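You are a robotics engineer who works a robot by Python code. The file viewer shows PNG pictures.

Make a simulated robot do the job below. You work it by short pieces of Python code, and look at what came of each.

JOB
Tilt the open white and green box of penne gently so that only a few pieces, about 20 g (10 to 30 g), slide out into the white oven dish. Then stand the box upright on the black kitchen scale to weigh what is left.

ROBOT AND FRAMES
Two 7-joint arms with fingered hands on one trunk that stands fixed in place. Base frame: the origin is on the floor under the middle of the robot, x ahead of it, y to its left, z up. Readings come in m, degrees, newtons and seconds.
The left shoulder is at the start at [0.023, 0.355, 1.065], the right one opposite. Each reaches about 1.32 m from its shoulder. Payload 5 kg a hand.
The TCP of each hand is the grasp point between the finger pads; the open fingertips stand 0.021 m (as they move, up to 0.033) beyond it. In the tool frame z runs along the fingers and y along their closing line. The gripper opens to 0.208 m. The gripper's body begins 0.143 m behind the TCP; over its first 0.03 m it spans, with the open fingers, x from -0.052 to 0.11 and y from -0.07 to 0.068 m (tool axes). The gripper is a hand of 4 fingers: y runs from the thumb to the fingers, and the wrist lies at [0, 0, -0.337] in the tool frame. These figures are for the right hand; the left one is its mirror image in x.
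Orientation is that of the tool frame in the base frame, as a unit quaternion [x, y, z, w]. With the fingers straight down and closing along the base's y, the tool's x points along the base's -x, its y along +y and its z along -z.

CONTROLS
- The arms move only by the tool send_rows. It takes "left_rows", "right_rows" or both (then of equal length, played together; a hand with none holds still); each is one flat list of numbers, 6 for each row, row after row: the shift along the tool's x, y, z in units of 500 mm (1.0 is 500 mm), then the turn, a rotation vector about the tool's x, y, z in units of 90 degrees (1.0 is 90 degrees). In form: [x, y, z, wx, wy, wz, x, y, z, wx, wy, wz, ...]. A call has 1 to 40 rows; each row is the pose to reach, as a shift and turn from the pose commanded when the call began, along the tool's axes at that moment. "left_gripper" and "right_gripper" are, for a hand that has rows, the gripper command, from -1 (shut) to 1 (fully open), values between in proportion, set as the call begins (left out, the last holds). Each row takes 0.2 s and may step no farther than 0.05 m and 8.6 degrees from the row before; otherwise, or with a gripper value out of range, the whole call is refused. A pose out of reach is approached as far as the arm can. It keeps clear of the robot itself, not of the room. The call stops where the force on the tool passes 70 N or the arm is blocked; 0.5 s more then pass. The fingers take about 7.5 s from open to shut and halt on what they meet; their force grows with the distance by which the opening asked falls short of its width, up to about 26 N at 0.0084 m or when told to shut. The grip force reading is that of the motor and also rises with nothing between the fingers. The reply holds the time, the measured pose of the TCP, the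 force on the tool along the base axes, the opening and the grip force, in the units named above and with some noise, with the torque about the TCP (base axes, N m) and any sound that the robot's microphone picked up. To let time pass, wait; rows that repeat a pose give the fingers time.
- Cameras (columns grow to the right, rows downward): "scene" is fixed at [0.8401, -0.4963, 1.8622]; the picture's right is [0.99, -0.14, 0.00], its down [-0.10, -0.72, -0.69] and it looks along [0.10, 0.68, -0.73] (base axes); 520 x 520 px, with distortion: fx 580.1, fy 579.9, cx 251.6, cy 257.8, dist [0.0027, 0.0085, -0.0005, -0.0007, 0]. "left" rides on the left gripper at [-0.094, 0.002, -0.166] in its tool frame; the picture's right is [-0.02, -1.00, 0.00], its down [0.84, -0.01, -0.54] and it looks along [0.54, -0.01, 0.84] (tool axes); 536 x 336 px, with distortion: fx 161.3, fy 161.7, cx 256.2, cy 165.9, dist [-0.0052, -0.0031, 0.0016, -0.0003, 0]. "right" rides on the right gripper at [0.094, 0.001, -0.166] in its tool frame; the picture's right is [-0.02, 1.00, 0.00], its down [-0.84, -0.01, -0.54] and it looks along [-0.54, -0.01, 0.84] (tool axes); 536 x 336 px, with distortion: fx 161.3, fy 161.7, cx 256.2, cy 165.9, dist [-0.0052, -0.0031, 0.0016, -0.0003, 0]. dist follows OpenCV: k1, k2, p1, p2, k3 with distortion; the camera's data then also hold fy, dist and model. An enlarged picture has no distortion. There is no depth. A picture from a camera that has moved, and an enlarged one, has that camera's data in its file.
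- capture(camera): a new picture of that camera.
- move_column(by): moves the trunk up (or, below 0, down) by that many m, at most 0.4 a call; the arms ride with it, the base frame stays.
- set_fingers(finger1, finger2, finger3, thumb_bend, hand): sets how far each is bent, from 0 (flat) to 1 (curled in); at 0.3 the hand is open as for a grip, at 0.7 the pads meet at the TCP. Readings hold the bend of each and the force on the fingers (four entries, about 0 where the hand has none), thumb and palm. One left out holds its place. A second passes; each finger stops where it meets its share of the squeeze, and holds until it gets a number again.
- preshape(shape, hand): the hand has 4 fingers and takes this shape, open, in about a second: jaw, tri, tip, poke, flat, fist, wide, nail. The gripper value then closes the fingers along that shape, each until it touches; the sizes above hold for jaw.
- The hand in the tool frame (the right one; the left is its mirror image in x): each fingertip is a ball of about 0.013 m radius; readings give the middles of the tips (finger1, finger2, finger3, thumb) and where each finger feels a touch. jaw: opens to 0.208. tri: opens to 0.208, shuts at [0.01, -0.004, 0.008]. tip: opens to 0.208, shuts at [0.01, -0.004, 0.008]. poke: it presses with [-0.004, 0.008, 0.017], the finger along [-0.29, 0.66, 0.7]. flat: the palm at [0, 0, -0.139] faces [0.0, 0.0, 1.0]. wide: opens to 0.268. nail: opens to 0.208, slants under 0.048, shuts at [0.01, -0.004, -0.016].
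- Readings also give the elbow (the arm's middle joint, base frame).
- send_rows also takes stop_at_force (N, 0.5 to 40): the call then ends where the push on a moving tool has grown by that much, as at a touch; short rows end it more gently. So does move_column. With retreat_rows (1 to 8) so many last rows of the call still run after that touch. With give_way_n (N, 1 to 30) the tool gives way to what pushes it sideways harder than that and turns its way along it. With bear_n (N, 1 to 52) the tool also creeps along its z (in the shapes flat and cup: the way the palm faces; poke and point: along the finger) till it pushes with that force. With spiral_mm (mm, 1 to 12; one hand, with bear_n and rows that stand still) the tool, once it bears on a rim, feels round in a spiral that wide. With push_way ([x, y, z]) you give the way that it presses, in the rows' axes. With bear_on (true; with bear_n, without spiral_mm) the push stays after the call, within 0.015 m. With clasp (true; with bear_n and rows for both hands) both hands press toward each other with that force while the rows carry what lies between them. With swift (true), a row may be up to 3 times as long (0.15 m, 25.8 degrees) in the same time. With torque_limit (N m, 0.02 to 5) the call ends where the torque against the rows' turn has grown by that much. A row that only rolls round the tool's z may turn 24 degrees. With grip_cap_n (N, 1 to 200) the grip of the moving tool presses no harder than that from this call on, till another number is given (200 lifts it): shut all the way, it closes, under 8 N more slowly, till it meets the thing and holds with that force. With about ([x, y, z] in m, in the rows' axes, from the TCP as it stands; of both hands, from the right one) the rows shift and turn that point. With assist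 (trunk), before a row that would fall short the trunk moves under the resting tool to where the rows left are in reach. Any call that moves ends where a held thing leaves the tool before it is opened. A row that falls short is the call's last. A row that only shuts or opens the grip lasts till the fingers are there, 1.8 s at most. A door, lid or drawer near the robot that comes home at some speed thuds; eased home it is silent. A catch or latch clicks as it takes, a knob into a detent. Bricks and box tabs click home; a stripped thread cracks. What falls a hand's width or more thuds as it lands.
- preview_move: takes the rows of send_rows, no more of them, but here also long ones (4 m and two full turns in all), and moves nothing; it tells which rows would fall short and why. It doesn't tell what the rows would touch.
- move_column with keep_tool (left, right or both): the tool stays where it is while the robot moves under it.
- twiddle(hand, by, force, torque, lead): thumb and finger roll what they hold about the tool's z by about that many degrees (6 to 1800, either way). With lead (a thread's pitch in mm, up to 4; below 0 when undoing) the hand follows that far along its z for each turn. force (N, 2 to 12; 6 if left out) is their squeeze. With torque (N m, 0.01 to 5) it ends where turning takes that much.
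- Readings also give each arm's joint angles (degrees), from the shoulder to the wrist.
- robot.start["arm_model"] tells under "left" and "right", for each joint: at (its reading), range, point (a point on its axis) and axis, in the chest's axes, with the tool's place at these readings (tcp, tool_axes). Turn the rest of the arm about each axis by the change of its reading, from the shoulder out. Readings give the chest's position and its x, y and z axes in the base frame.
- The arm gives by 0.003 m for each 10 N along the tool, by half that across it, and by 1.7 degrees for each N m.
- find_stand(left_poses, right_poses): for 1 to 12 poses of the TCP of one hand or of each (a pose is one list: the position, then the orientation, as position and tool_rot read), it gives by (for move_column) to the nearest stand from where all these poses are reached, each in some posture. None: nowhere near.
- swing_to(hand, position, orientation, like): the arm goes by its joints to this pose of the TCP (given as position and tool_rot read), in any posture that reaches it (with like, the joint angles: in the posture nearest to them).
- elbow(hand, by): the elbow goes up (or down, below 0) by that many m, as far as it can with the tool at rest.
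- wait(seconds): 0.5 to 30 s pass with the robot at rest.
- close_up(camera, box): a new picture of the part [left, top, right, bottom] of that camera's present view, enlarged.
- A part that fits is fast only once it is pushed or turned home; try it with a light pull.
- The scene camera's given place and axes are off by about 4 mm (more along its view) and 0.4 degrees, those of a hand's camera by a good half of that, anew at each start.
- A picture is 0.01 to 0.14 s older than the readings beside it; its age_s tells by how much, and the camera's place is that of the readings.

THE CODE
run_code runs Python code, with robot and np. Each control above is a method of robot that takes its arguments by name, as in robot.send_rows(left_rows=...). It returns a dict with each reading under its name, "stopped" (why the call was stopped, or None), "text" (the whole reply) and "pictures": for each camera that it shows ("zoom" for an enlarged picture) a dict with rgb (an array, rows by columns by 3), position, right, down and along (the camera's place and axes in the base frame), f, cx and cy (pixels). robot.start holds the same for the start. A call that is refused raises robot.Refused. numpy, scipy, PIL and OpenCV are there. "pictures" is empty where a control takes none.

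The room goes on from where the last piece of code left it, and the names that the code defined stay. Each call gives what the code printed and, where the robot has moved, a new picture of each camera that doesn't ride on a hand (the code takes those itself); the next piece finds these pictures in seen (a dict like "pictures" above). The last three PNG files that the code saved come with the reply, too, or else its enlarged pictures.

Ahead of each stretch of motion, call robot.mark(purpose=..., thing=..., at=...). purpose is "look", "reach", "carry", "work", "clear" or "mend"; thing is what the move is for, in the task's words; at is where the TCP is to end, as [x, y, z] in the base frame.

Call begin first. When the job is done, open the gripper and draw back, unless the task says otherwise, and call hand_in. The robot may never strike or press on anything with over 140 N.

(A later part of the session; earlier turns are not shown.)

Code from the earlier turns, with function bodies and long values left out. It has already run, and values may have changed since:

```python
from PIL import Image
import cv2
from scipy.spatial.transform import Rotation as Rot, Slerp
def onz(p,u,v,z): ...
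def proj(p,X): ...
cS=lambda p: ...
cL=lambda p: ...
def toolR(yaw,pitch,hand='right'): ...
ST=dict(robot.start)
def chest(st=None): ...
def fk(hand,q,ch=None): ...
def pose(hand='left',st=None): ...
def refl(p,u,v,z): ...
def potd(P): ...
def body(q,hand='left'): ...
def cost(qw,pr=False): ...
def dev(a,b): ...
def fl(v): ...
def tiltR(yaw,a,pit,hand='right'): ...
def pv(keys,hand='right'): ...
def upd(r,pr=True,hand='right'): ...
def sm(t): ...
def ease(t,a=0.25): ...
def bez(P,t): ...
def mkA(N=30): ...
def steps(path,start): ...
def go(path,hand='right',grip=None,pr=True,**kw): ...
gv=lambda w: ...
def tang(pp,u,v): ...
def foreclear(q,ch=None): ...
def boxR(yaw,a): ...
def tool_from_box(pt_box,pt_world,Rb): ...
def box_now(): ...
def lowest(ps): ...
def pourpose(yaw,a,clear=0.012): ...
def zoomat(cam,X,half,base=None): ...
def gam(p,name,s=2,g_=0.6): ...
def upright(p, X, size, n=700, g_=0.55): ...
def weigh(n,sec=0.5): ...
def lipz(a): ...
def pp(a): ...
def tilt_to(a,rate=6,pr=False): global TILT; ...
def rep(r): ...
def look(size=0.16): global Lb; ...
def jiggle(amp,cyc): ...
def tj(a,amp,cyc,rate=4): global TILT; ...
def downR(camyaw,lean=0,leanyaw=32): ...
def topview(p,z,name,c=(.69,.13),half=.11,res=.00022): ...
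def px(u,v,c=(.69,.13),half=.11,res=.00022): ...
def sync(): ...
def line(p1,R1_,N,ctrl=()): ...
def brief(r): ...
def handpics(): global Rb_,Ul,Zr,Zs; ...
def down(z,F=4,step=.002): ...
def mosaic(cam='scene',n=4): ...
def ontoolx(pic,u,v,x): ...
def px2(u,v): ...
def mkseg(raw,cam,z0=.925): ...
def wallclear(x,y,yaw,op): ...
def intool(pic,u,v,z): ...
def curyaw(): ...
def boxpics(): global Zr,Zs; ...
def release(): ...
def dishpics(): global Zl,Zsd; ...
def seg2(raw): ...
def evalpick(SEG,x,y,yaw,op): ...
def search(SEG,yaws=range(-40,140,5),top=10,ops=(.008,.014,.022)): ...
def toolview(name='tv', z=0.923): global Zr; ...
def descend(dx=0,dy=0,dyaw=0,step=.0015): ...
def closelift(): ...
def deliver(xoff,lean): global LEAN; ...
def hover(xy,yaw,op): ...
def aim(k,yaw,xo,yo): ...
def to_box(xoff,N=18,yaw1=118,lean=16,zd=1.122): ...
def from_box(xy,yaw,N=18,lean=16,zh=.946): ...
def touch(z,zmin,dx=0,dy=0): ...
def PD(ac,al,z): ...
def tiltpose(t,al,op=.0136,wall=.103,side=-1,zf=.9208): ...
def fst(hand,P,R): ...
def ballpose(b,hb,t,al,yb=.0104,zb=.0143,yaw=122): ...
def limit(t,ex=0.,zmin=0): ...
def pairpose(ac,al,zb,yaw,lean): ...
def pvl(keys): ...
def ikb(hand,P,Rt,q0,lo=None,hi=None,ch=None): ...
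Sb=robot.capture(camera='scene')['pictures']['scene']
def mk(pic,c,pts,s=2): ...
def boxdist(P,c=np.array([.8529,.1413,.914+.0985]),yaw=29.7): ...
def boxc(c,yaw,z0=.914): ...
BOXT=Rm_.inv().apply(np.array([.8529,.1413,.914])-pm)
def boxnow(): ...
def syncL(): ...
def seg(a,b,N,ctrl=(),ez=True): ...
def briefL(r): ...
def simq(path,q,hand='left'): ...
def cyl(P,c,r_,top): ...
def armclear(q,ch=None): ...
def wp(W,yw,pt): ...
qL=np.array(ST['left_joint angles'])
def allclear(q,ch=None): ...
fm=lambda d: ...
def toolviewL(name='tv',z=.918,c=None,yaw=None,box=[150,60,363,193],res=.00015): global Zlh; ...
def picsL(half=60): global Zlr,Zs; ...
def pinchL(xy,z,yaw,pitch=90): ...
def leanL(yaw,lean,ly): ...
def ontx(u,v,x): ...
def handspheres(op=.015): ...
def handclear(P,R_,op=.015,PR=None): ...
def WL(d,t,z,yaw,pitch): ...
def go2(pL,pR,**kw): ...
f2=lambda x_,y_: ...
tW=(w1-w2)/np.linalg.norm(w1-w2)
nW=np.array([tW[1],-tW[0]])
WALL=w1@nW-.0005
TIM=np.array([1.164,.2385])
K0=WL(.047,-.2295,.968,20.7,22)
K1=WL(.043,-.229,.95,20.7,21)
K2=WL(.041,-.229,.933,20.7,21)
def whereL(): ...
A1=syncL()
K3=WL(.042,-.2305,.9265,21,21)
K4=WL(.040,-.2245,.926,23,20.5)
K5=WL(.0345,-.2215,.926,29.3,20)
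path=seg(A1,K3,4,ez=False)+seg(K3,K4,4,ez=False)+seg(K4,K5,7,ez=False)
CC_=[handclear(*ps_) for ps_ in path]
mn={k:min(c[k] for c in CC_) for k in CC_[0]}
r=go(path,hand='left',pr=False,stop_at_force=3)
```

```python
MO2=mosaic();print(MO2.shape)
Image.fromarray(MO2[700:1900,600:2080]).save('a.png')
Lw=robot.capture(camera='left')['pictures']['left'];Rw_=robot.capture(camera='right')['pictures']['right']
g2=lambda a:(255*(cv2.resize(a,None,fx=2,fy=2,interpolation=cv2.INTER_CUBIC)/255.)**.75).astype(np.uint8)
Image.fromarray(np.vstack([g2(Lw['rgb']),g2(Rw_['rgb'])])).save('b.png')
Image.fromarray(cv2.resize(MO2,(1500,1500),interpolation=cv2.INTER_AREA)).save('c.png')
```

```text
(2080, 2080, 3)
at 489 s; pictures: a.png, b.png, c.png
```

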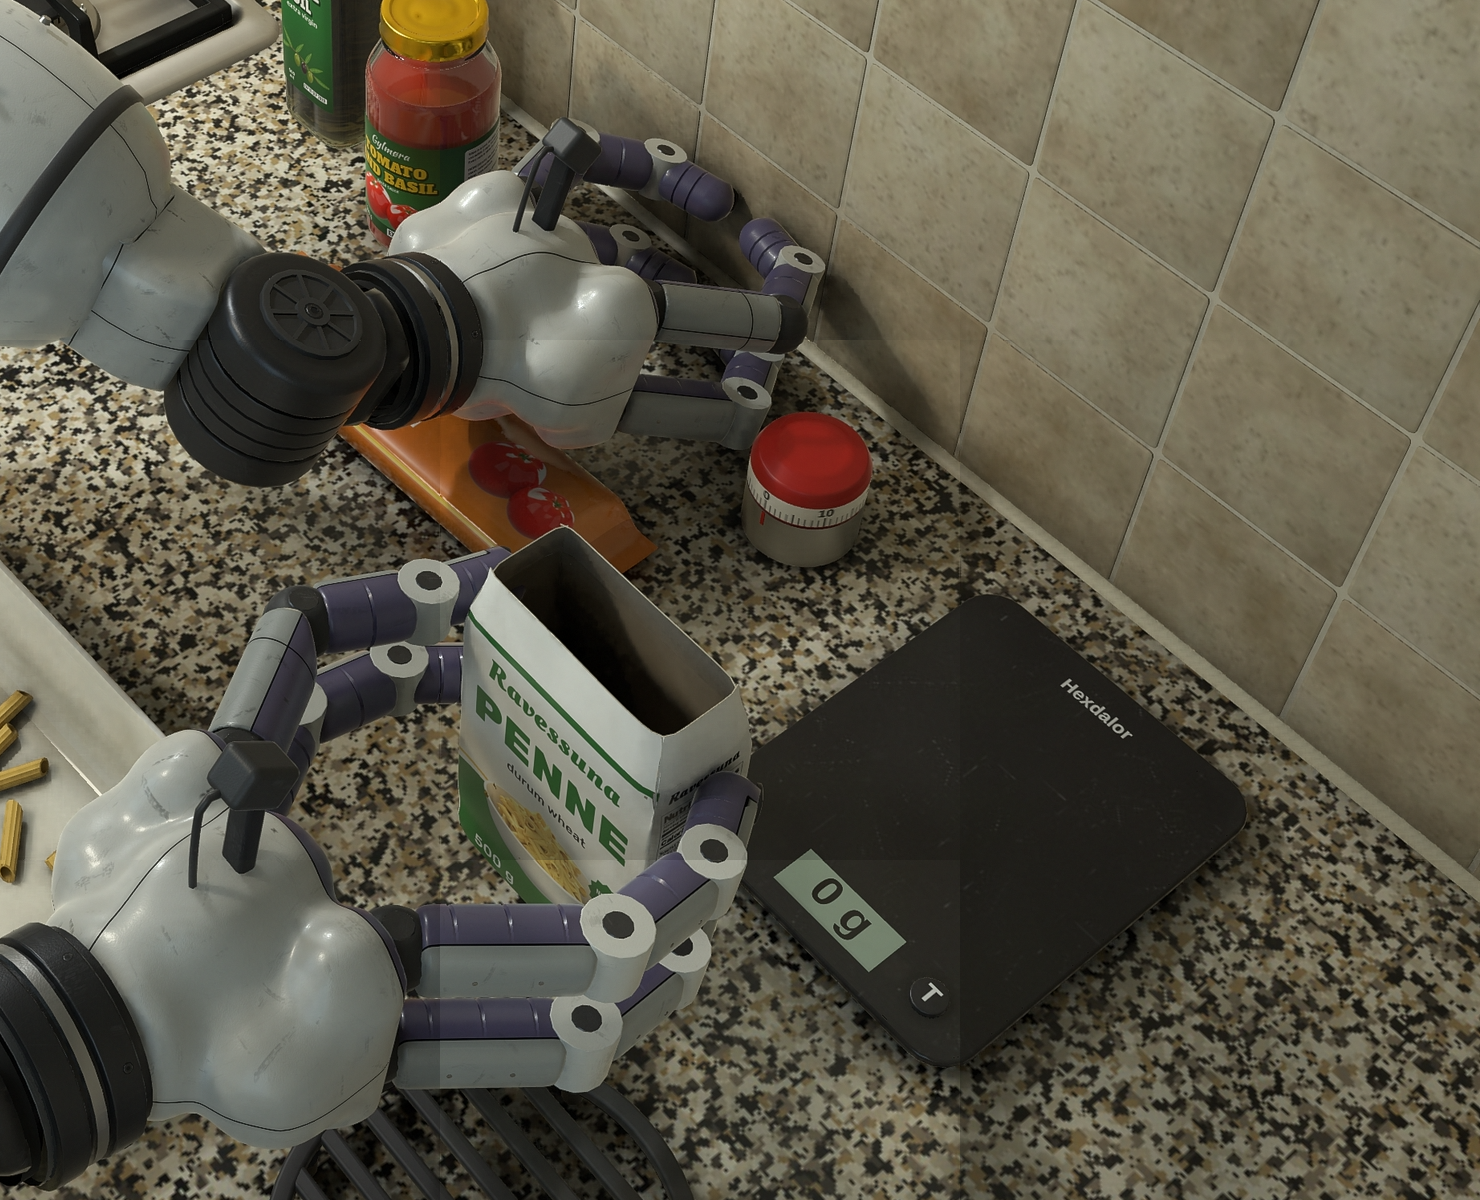

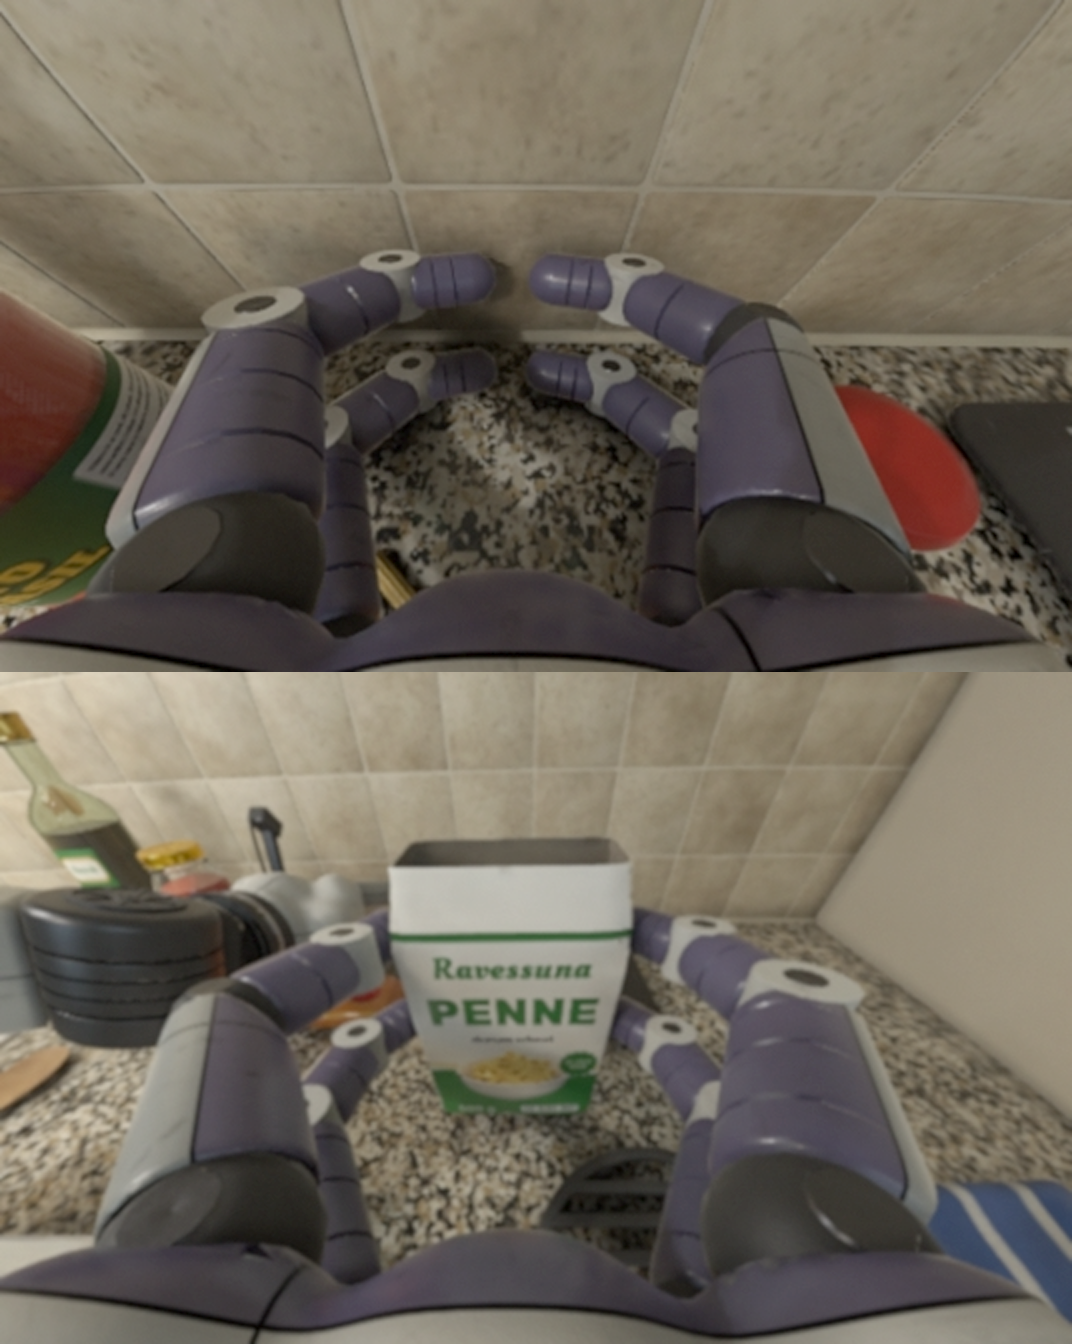

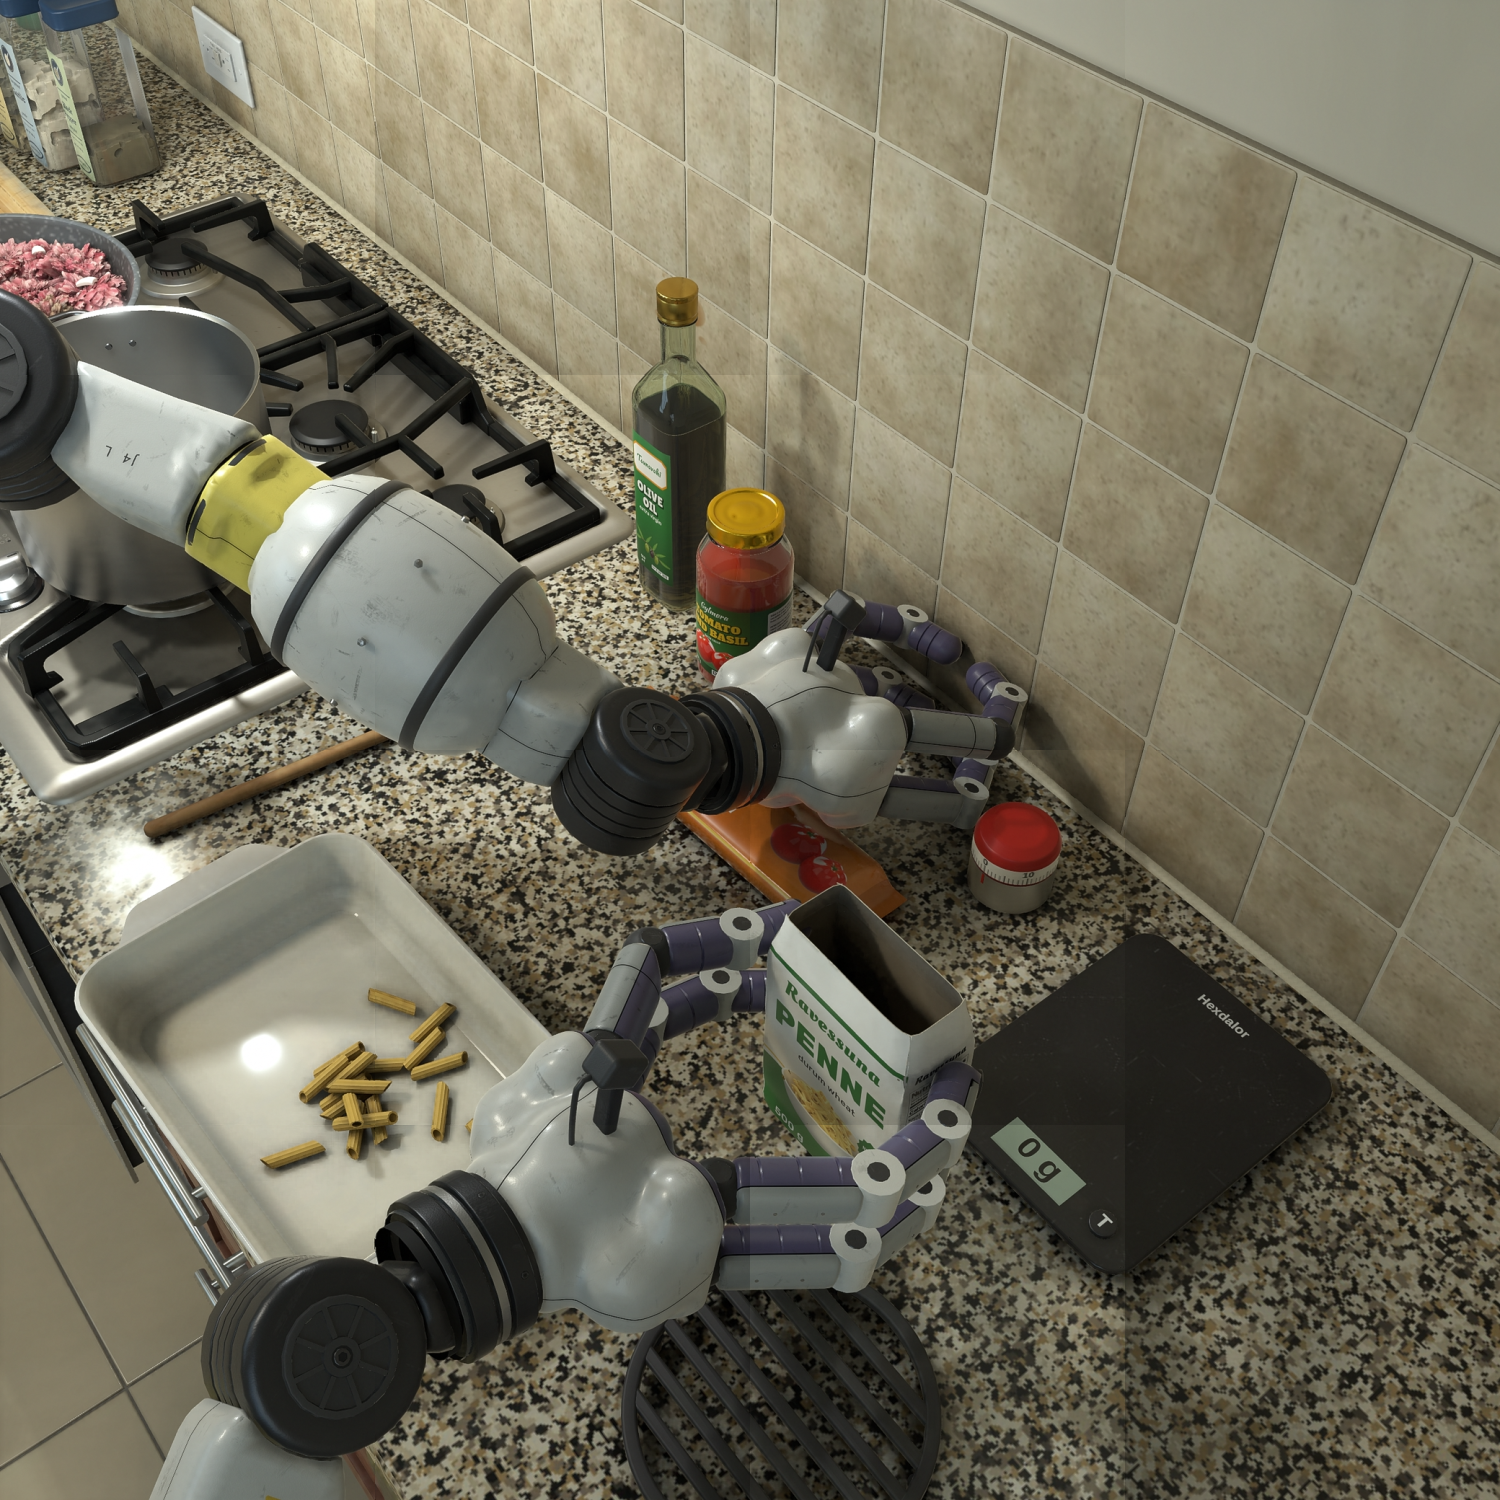

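```python
Zq=cL(robot.close_up(camera='left',box=[0,150,297,336])['pictures']['zoom']);topview(Zq,.918,'b',c=(1.05,.42),half=.1,res=.0002)
Lc=cL(Lw);print(onz(Lc,380/2,555/2,.918),onz(Lc,403/2,602/2,.918))
topview(cS(Sb),.914,'c',c=(1.03,.38),half=.2,res=.0004)
# reach with the present trunk
for z_ in (0,.05,.08):
  cp,cR_=chest();ch=(cp+[0,0,z_],cR_)
  for yaw in(30,45,60):
    for pitch in (80,76,72,68):
        P,R_=pinchL([1.04,.37],.927,yaw,pitch);q,e=ikb('left',P,R_,np.array([105,10,-110,30,-75,85,10.]),hi=90,ch=ch)
        if e<1e-3: print(z_,yaw,pitch,np.round(q));break
```

```text
[1.0369 0.397  0.918 ] [1.0296 0.3772 0.918 ]
0 30 76 [  98.    7. -111.   18.  -78.   81.  -50.]
0 45 72 [ 100.    9. -114.   25.  -81.   80.  -29.]
0 60 68 [  99.    5. -118.   21.  -83.   83.  -15.]
0.05 30 76 [  96.    9. -111.   21.  -78.   78.  -48.]
0.05 45 72 [  97.   10. -115.   28.  -82.   77.  -27.]
0.05 60 68 [  97.    6. -118.   23.  -84.   80.  -13.]
0.08 30 76 [  94.    9. -111.   22.  -79.   76.  -47.]
0.08 45 76 [  92.    3. -109.    9.  -82.   80.  -38.]
0.08 60 68 [  95.    6. -118.   23.  -84.   79.  -12.]
at 489 s; pictures: b.png, c.png
```

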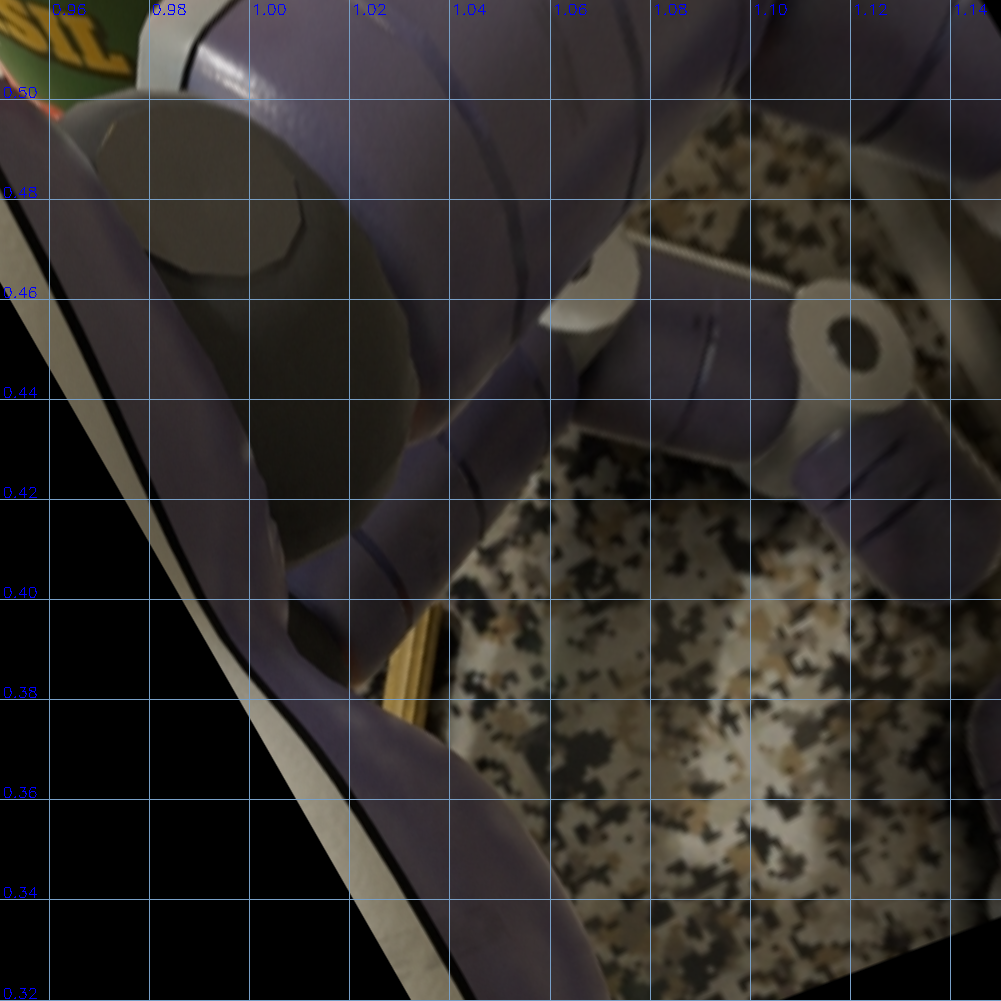

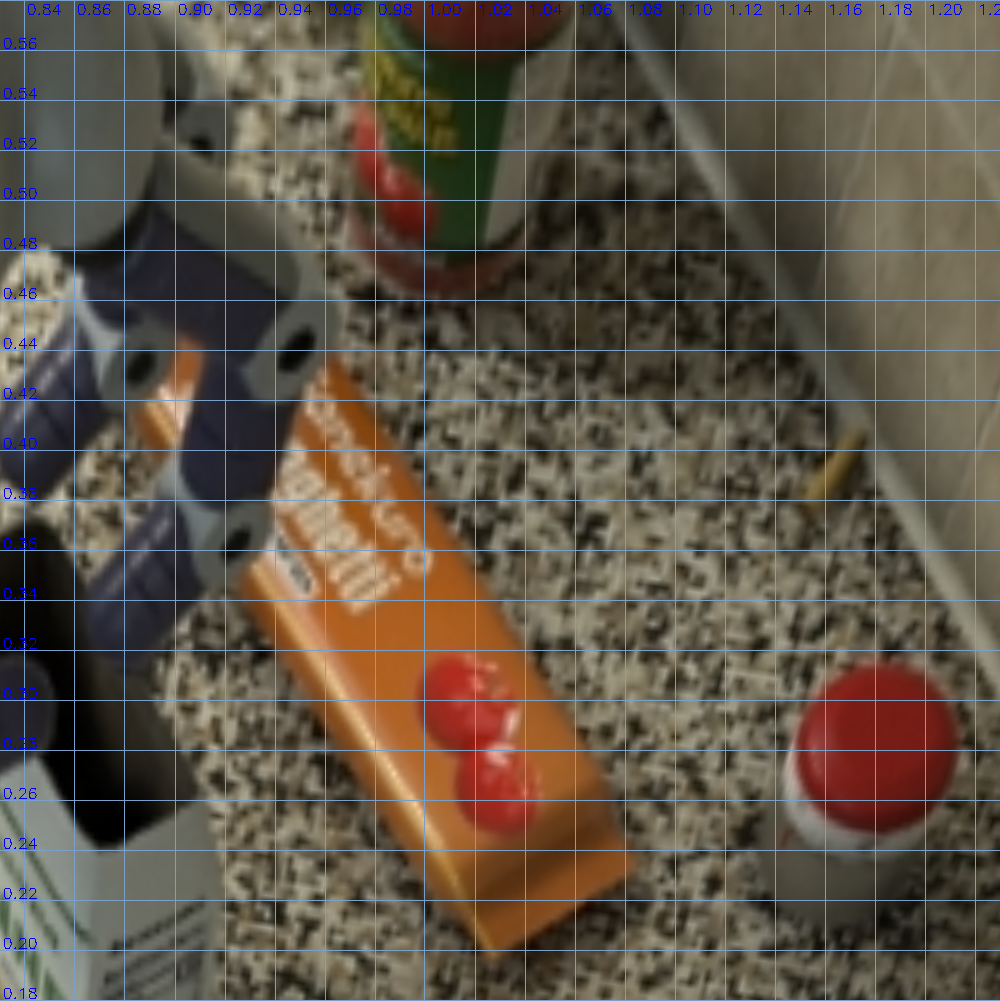

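```python
Zj=zoomat('scene',np.array([1.0,.47,.99]),50);im=cv2.resize(Zj['rgb'],None,fx=2,fy=2,interpolation=cv2.INTER_CUBIC);JAR=np.array([1.006,.492])
for z_,r_ in((.914,.039),(1.03,.039),(1.085,.031)):
    Q=np.array([[*(JAR+r_*np.array([np.cos(a),np.sin(a)])),z_] for a in np.linspace(0,2*np.pi,40)]);cv2.polylines(im,[np.int32(proj(Zj,Q)*2)],True,(0,255,255),1)
Image.fromarray(im).save('a.png')
im=g2(Lw['rgb'])
for z_,r_ in((.914,.039),(.97,.039),(1.03,.039)):
    Q=np.array([[*(JAR+r_*np.array([np.cos(a),np.sin(a)])),z_] for a in np.linspace(0,2*np.pi,40)]);cv2.polylines(im,[np.int32(proj(Lc,Q)*2)],True,(0,255,255),1)
Image.fromarray(im).save('b.png')
def clear2(P,R_,S):
    Q=P+R_.apply(S[:,:3]);r_=S[:,3]
    d=np.abs(Rot.from_euler('z',-31.5,degrees=True).apply(Q-[.974,.335,.914]))-[.039,.145,.024]
    return dict(timer=(cyl(Q,TIM,.031,.978)-r_).min(),jar=(cyl(Q,JAR,.04,1.085)-r_).min(),wall=(WALL-Q[:,:2]@nW-r_).min(),pack=(np.linalg.norm(np.maximum(d,0),axis=1)-r_).min())
S15=handspheres(.015);SH=fk('left',qL)[2][1]
for y_ in(.37,.36,.35,.34,.33):
    for x_ in(1.03,1.04,1.05,1.06,1.07):
        best=None
        for yaw in range(-10,70,5):
            for pitch in range(82,55,-2):
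                P,R_=pinchL([x_,y_],.927,yaw,pitch)
                if np.linalg.norm(P-R_.apply([0,0,.337])-SH)<.968: break
            c=clear2(P,R_,S15);m_=min(c.values())
            if best is None or m_>best[0]: best=(round(m_,4),yaw,pitch,fm(c))
        print(x_,y_,best)
```

```text
1.03 0.37 (np.float64(-0.0095), 55, 70, {'timer': 0.052, 'jar': -0.008, 'wall': 0.061, 'pack': -0.01})
1.04 0.37 (np.float64(-0.0069), 55, 66, {'timer': 0.044, 'jar': -0.007, 'wall': 0.056, 'pack': -0.007})
1.05 0.37 (np.float64(-0.0043), 55, 62, {'timer': 0.037, 'jar': -0.004, 'wall': 0.049, 'pack': -0.001})
1.06 0.37 (np.float64(-0.001), -5, 70, {'timer': 0.041, 'jar': -0.0, 'wall': 0.026, 'pack': -0.001})
1.07 0.37 (np.float64(0.0054), 60, 56, {'timer': 0.024, 'jar': 0.006, 'wall': 0.033, 'pack': 0.005})
1.03 0.36 (np.float64(-0.006), 20, 76, {'timer': 0.039, 'jar': -0.006, 'wall': 0.047, 'pack': -0.006})
1.04 0.36 (np.float64(0.0001), 20, 74, {'timer': 0.033, 'jar': 0.0, 'wall': 0.045, 'pack': 0.002})
1.05 0.36 (np.float64(0.0003), 25, 72, {'timer': 0.029, 'jar': 0.0, 'wall': 0.042, 'pack': 0.013})
1.06 0.36 (np.float64(0.0048), 25, 70, {'timer': 0.025, 'jar': 0.005, 'wall': 0.04, 'pack': 0.02})
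1.07 0.36 (np.float64(0.007), 30, 66, {'timer': 0.025, 'jar': 0.007, 'wall': 0.044, 'pack': 0.031})
1.03 0.35 (np.float64(-0.006), 25, 74, {'timer': 0.034, 'jar': -0.004, 'wall': 0.058, 'pack': -0.006})
1.04 0.35 (np.float64(0.0009), 25, 72, {'timer': 0.028, 'jar': 0.001, 'wall': 0.055, 'pack': 0.001})
1.05 0.35 (np.float64(0.0065), 25, 70, {'timer': 0.023, 'jar': 0.007, 'wall': 0.053, 'pack': 0.008})
1.06 0.35 (np.float64(0.0126), 25, 68, {'timer': 0.019, 'jar': 0.013, 'wall': 0.051, 'pack': 0.015})
1.07 0.35 (np.float64(0.0152), 25, 66, {'timer': 0.015, 'jar': 0.017, 'wall': 0.049, 'pack': 0.021})
1.03 0.34 (np.float64(-0.0058), 30, 74, {'timer': 0.028, 'jar': 0.002, 'wall': 0.062, 'pack': -0.006})
1.04 0.34 (np.float64(0.0014), 30, 72, {'timer': 0.022, 'jar': 0.006, 'wall': 0.06, 'pack': 0.001})
1.05 0.34 (np.float64(0.0087), 30, 70, {'timer': 0.018, 'jar': 0.011, 'wall': 0.058, 'pack': 0.009})
1.06 0.34 (np.float64(0.0137), 30, 68, {'timer': 0.014, 'jar': 0.016, 'wall': 0.056, 'pack': 0.015})
1.07 0.34 (np.float64(0.0139), 35, 64, {'timer': 0.014, 'jar': 0.018, 'wall': 0.06, 'pack': 0.019})
1.03 0.33 (np.float64(-0.0091), 30, 74, {'timer': 0.022, 'jar': 0.012, 'wall': 0.067, 'pack': -0.009})
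1.04 0.33 (np.float64(-0.0035), 30, 72, {'timer': 0.017, 'jar': 0.015, 'wall': 0.065, 'pack': -0.004})
1.05 0.33 (np.float64(0.004), 30, 70, {'timer': 0.012, 'jar': 0.02, 'wall': 0.063, 'pack': 0.004})
1.06 0.33 (np.float64(0.0078), 35, 66, {'timer': 0.011, 'jar': 0.023, 'wall': 0.068, 'pack': 0.008})
1.07 0.33 (np.float64(0.0083), 40, 62, {'timer': 0.011, 'jar': 0.027, 'wall': 0.062, 'pack': 0.008})
at 489 s; pictures: a.png, b.png
```

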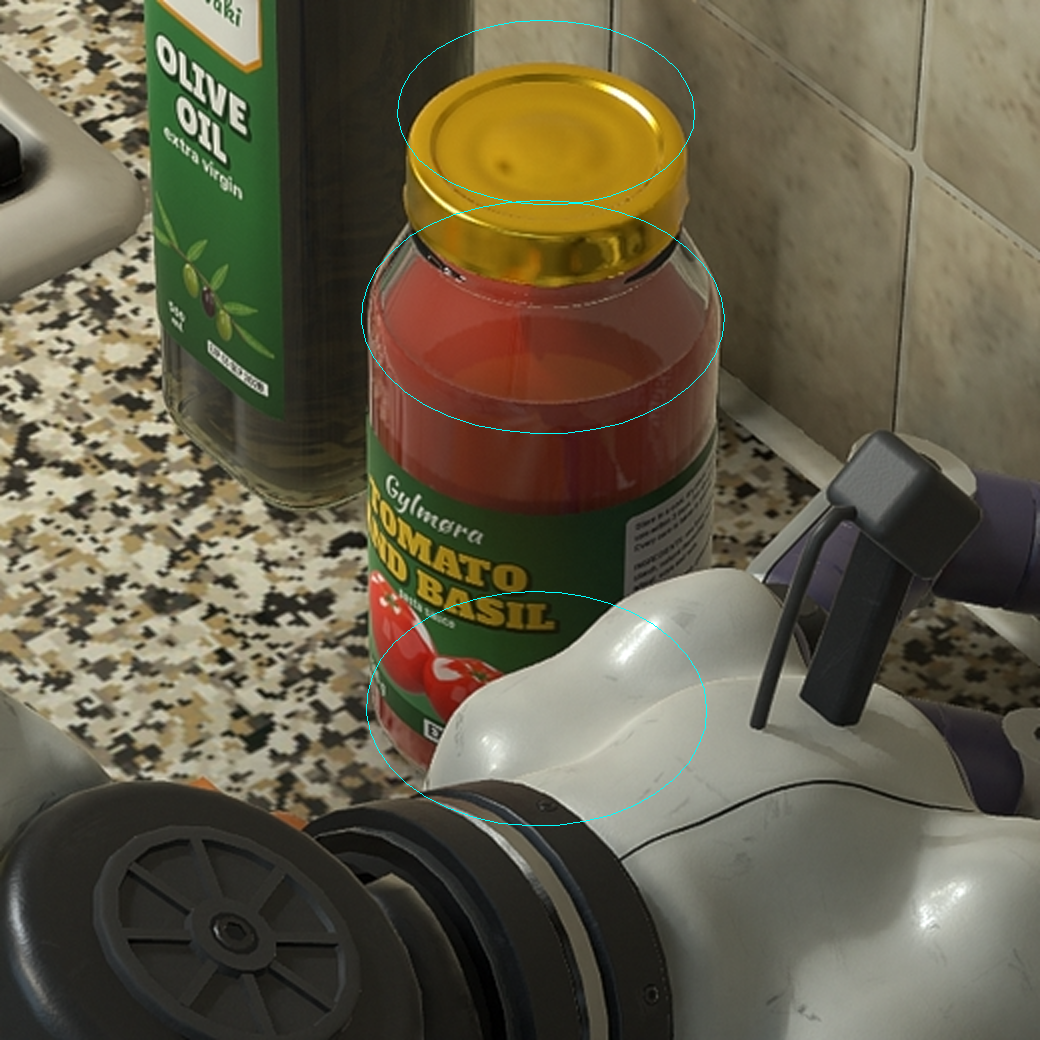

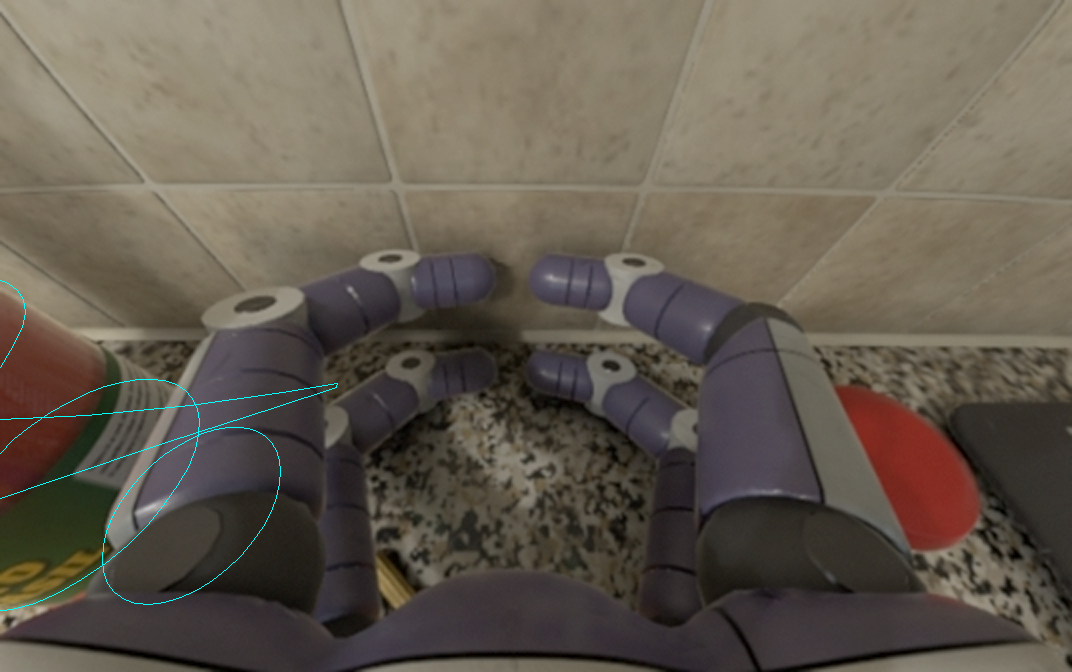

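```python
A1=syncL();M1=pinchL([1.085,.335],.985,30,48)
path=seg(A1,M1,14,ctrl=[A1[0]+[-.008,-.004,.05],A1[0]+[-.03,-.025,.065]])
S48=handspheres(.048)
for i,ps_ in enumerate(path): print(i,fm(clear2(*ps_,S15)),fm(clear2(*ps_,S48)),round(handclear(*ps_)['box'],3),round(handclear(*ps_)['rh'],3))
print(pvl(path)['text'].split('\n')[0]);print([fm(allclear(q)) for q,e in simq(path,np.array(ST['left_joint angles']))[6::7]])
```

```text
0 {'timer': 0.009, 'jar': 0.017, 'wall': 0.003, 'pack': 0.015} {'timer': -0.004, 'jar': 0.005, 'wall': 0.003, 'pack': 0.015} 0.107 0.071
1 {'timer': 0.009, 'jar': 0.017, 'wall': 0.004, 'pack': 0.025} {'timer': -0.004, 'jar': 0.004, 'wall': 0.004, 'pack': 0.025} 0.106 0.07
2 {'timer': 0.008, 'jar': 0.016, 'wall': 0.005, 'pack': 0.039} {'timer': -0.005, 'jar': 0.004, 'wall': 0.005, 'pack': 0.039} 0.106 0.069
3 {'timer': 0.007, 'jar': 0.016, 'wall': 0.008, 'pack': 0.054} {'timer': -0.006, 'jar': 0.003, 'wall': 0.008, 'pack': 0.054} 0.105 0.071
4 {'timer': 0.011, 'jar': 0.016, 'wall': 0.012, 'pack': 0.065} {'timer': 0.002, 'jar': 0.003, 'wall': 0.012, 'pack': 0.065} 0.104 0.075
5 {'timer': 0.017, 'jar': 0.017, 'wall': 0.016, 'pack': 0.074} {'timer': 0.009, 'jar': 0.004, 'wall': 0.016, 'pack': 0.074} 0.104 0.081
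6 {'timer': 0.023, 'jar': 0.019, 'wall': 0.022, 'pack': 0.079} {'timer': 0.015, 'jar': 0.005, 'wall': 0.022, 'pack': 0.079} 0.106 0.088
7 {'timer': 0.027, 'jar': 0.021, 'wall': 0.028, 'pack': 0.081} {'timer': 0.018, 'jar': 0.008, 'wall': 0.028, 'pack': 0.081} 0.109 0.094
8 {'timer': 0.03, 'jar': 0.025, 'wall': 0.035, 'pack': 0.081} {'timer': 0.019, 'jar': 0.012, 'wall': 0.035, 'pack': 0.08} 0.111 0.1
9 {'timer': 0.03, 'jar': 0.027, 'wall': 0.042, 'pack': 0.077} {'timer': 0.019, 'jar': 0.014, 'wall': 0.042, 'pack': 0.077} 0.113 0.105
10 {'timer': 0.03, 'jar': 0.029, 'wall': 0.05, 'pack': 0.071} {'timer': 0.017, 'jar': 0.016, 'wall': 0.05, 'pack': 0.071} 0.115 0.109
11 {'timer': 0.029, 'jar': 0.031, 'wall': 0.056, 'pack': 0.066} {'timer': 0.016, 'jar': 0.017, 'wall': 0.056, 'pack': 0.065} 0.115 0.111
12 {'timer': 0.029, 'jar': 0.032, 'wall': 0.06, 'pack': 0.061} {'timer': 0.016, 'jar': 0.019, 'wall': 0.059, 'pack': 0.061} 0.115 0.111
13 {'timer': 0.029, 'jar': 0.032, 'wall': 0.061, 'pack': 0.06} {'timer': 0.015, 'jar': 0.019, 'wall': 0.061, 'pack': 0.06} 0.115 0.11
every row is in reach
[{'pot': 0.107, 'poth': 0.097, 'pan': 0.361, 'top': 1.363, 'hpot': 0.368, 'hz': 0.944}, {'pot': 0.117, 'poth': 0.114, 'pan': 0.372, 'top': 1.367, 'hpot': 0.362, 'hz': 0.943}]
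at 489 s; pictures: scene
```

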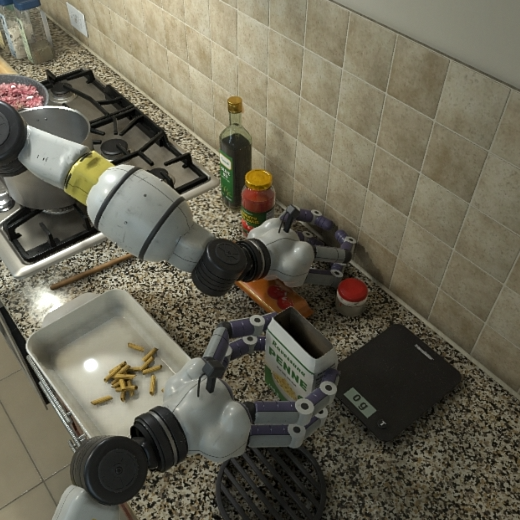

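```python
path=seg(A1,M1,15,ctrl=[A1[0]+[-.006,.003,.05],A1[0]+[-.03,-.022,.068]])
print(min(clear2(*ps_,S15)['timer'] for ps_ in path),min(clear2(*ps_,S15)['jar'] for ps_ in path))
r=go(path[:10],hand='left',pr=False);assert r['stopped'] is None
r=go(path[10:]+[path[-1]]*2,hand='left',pr=False,grip=gv(.07));briefL(r)
Lw=robot.capture(camera='left')['pictures']['left'];Lc=cL(Lw);Image.fromarray(g2(Lw['rgb'])).save('b.png');picsL(75)
Zq=zoomat('left',np.array([1.033,.387,.918]),45,Lw);topview(Zq,.918,'c',c=(1.04,.38),half=.07,res=.00016)
```

```text
0.009237477903597455 0.01380222283661723
t 492.7 stop None p [1.1139, 0.352, 0.9914] F [0.09, -0.46, -0.2] gap 0.0702 ff [0.1, 0.0, 0.1, 0.0, 0.0, 0.1] tips [[-0.029, 0.0474, 0.0055], [0.029, 0.0479, 0.0062], [0.0285, -0.0482, 0.0057], [-0.0281, -0.0474, 0.0073]] touch None q [106.1, 15.6, -115.5, 53.0, -105.3, 66.9, -16.6] elbow [0.5083, 0.4612, 1.2793] | R [0.9957, 0.0218, 1.0637] 0.1132 chest [0.0008, 0.0002, 1.1608] ['stops so far: 1']
at 493 s; pictures: scene, b.png, a.png, c.png
```

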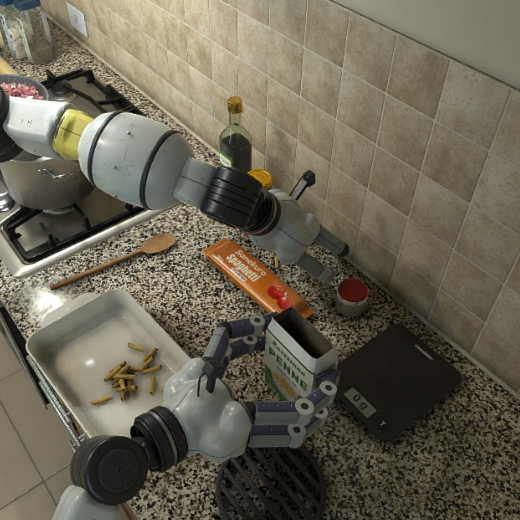

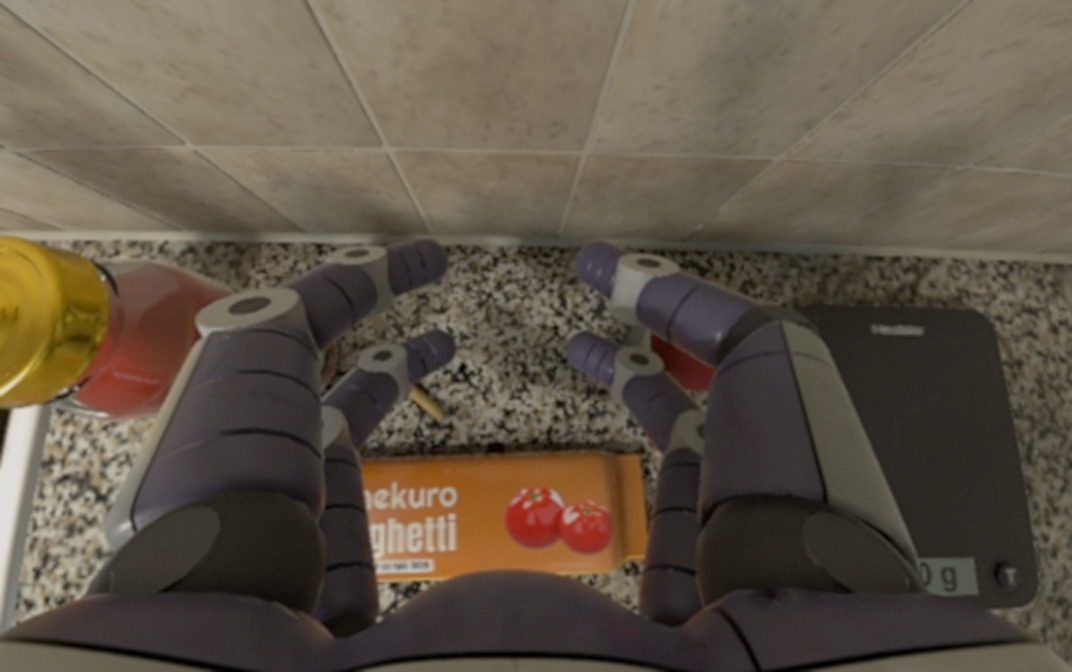

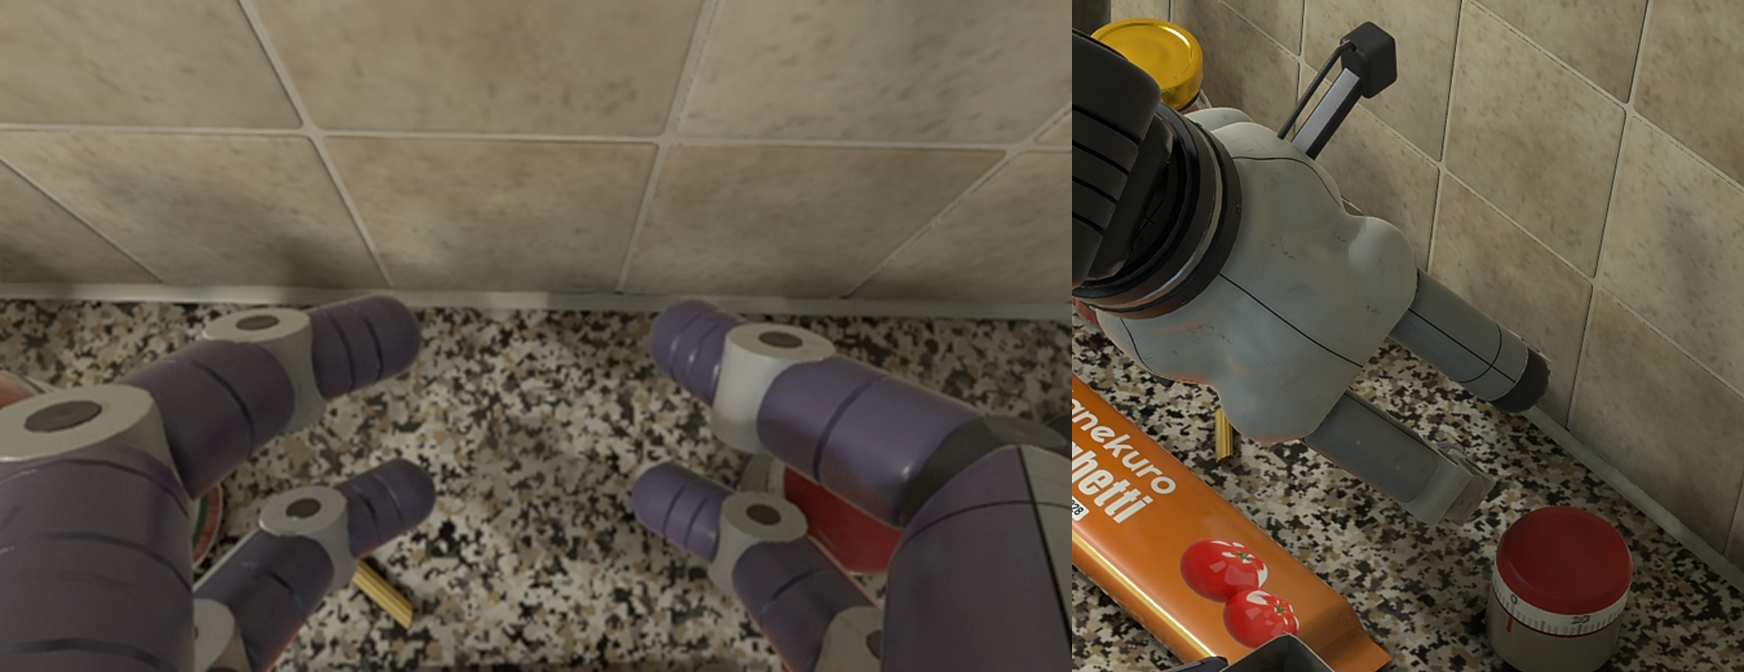

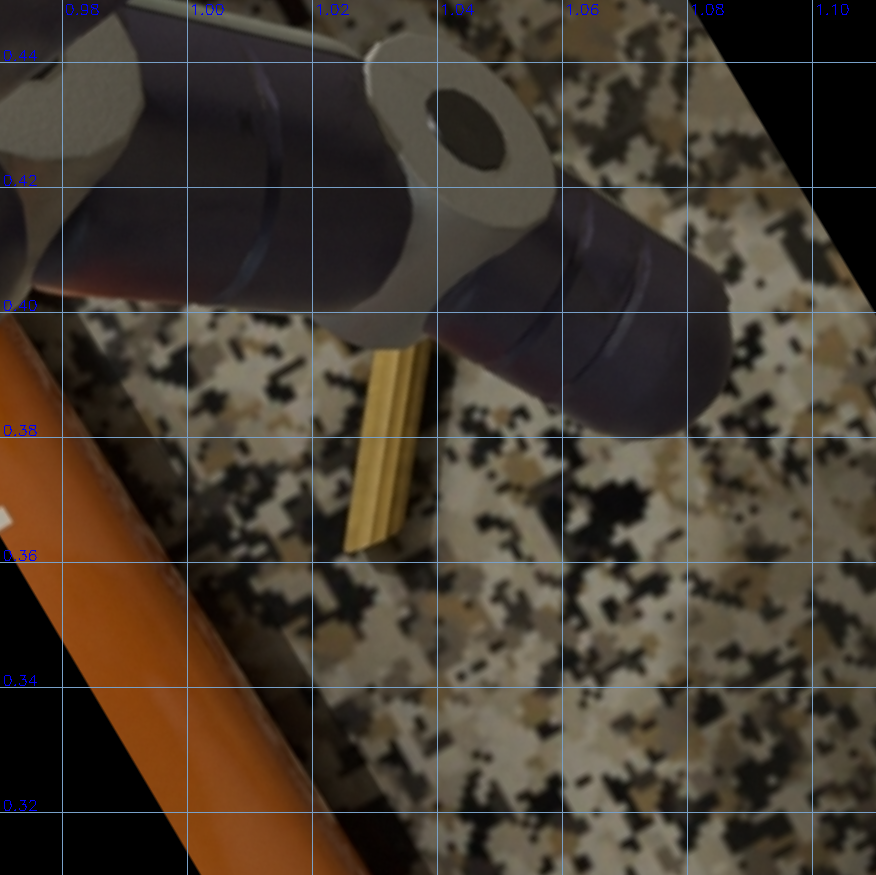

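```python
p,R_=pose('left')
for nm,(u,v,x) in {'dipL':(357,254,-.039),'pipL':(249,304,-.04),'dipR':(647,262,-.039)}.items(): print(nm,ontx(u,v,x))
def spheresJ(J):
    S=[];J=np.array(J)
    for sx in(-1,1):
        for sy in(-1,1):
            for a,b_ in zip(J[:-1],J[1:]):
                for u in np.linspace(0,1,6): y_,z_,r_=a+(b_-a)*u;S.append((sx*.029,sy*y_,z_,r_))
            for z_ in(-.165,-.19): S.append((sx*.029,sy*.04,z_,.028))
    return np.array(S+[(0,0,-.22,.05),(0,0,-.26,.045),(0,0,-.337,.082),(-.094,0,-.175,.025)])
S70=spheresJ([(.048,.006,.0125),(.072,-.018,.013),(.091,-.068,.015),(.042,-.145,.02)])
def clear2(P,R_,S):
    Q=P+R_.apply(S[:,:3]);r_=S[:,3]
    d=np.abs(Rot.from_euler('z',-31.5,degrees=True).apply(Q-[.972,.334,.914]))-[.037,.145,.024]
    pr,Rr_=pose('right');RH=pr+Rr_.apply(np.array([(sx*.029,sy*y_,z_) for sx in(-1,1) for sy in(-1,1) for y_,z_ in((.07,.008),(.085,-.03),(.095,-.075),(.07,-.11),(.045,-.16))]+[(.094,0,-.17)]))
    return dict(timer=(cyl(Q,TIM,.031,.978)-r_).min(),jar=(cyl(Q,JAR,.039,1.075)-r_).min(),wall=(WALL-Q[:,:2]@nW-r_).min(),pack=(np.linalg.norm(np.maximum(d,0),axis=1)-r_).min(),box=(boxdist(Q,pr+Rr_.apply(BOXT)+[0,0,.0985])-r_).min(),rh=(np.linalg.norm(Q[:,None]-RH,axis=2).min(1)-r_-.02).min())
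def ballL(xy,z,yaw,pitch,tip=(.029,.048,.006)):
    R_=toolR(yaw,pitch,'left');return np.array([xy[0],xy[1],z])-R_.apply(tip),R_
for yaw in(25,30,35,40):
    for pitch in(40,46,52):
        print(yaw,pitch,[fm(clear2(*ballL(xy,.927,yaw,pitch),S70)) for xy in([1.019,.405],[1.04,.385])])
```

```text
dipL [-0.039   0.0728 -0.0174]
pipL [-0.04    0.0874 -0.0697]
dipR [-0.039  -0.0628 -0.0225]
25 40 [{'timer': 0.058, 'jar': 0.004, 'wall': 0.09, 'pack': -0.004, 'box': 0.154, 'rh': 0.11}, {'timer': 0.029, 'jar': 0.022, 'wall': 0.081, 'pack': -0.0, 'box': 0.126, 'rh': 0.085}]
25 46 [{'timer': 0.055, 'jar': -0.001, 'wall': 0.085, 'pack': -0.001, 'box': 0.156, 'rh': 0.122}, {'timer': 0.027, 'jar': 0.018, 'wall': 0.077, 'pack': 0.003, 'box': 0.129, 'rh': 0.1}]
25 52 [{'timer': 0.052, 'jar': -0.006, 'wall': 0.081, 'pack': 0.001, 'box': 0.159, 'rh': 0.138}, {'timer': 0.024, 'jar': 0.016, 'wall': 0.073, 'pack': 0.007, 'box': 0.133, 'rh': 0.116}]
30 40 [{'timer': 0.055, 'jar': 0.005, 'wall': 0.088, 'pack': 0.002, 'box': 0.133, 'rh': 0.09}, {'timer': 0.028, 'jar': 0.025, 'wall': 0.08, 'pack': 0.006, 'box': 0.105, 'rh': 0.067}]
30 46 [{'timer': 0.053, 'jar': 0.001, 'wall': 0.084, 'pack': 0.006, 'box': 0.137, 'rh': 0.106}, {'timer': 0.025, 'jar': 0.021, 'wall': 0.075, 'pack': 0.011, 'box': 0.11, 'rh': 0.086}]
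30 52 [{'timer': 0.05, 'jar': -0.004, 'wall': 0.08, 'pack': 0.009, 'box': 0.144, 'rh': 0.124}, {'timer': 0.023, 'jar': 0.017, 'wall': 0.071, 'pack': 0.015, 'box': 0.118, 'rh': 0.104}]
35 40 [{'timer': 0.053, 'jar': 0.006, 'wall': 0.08, 'pack': 0.003, 'box': 0.112, 'rh': 0.072}, {'timer': 0.026, 'jar': 0.028, 'wall': 0.072, 'pack': 0.007, 'box': 0.084, 'rh': 0.05}]
35 46 [{'timer': 0.051, 'jar': 0.002, 'wall': 0.076, 'pack': 0.007, 'box': 0.119, 'rh': 0.092}, {'timer': 0.025, 'jar': 0.023, 'wall': 0.067, 'pack': 0.012, 'box': 0.092, 'rh': 0.072}]
35 52 [{'timer': 0.05, 'jar': -0.002, 'wall': 0.072, 'pack': 0.01, 'box': 0.128, 'rh': 0.112}, {'timer': 0.024, 'jar': 0.018, 'wall': 0.063, 'pack': 0.016, 'box': 0.103, 'rh': 0.093}]
40 40 [{'timer': 0.051, 'jar': 0.006, 'wall': 0.072, 'pack': 0.002, 'box': 0.091, 'rh': 0.056}, {'timer': 0.026, 'jar': 0.029, 'wall': 0.064, 'pack': 0.006, 'box': 0.064, 'rh': 0.036}]
40 46 [{'timer': 0.051, 'jar': 0.002, 'wall': 0.068, 'pack': 0.005, 'box': 0.102, 'rh': 0.079}, {'timer': 0.026, 'jar': 0.025, 'wall': 0.059, 'pack': 0.01, 'box': 0.075, 'rh': 0.059}]
40 52 [{'timer': 0.05, 'jar': -0.002, 'wall': 0.064, 'pack': 0.009, 'box': 0.114, 'rh': 0.102}, {'timer': 0.024, 'jar': 0.02, 'wall': 0.056, 'pack': 0.014, 'box': 0.089, 'rh': 0.084}]
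at 493 s; pictures: none, as the robot has not moved
```

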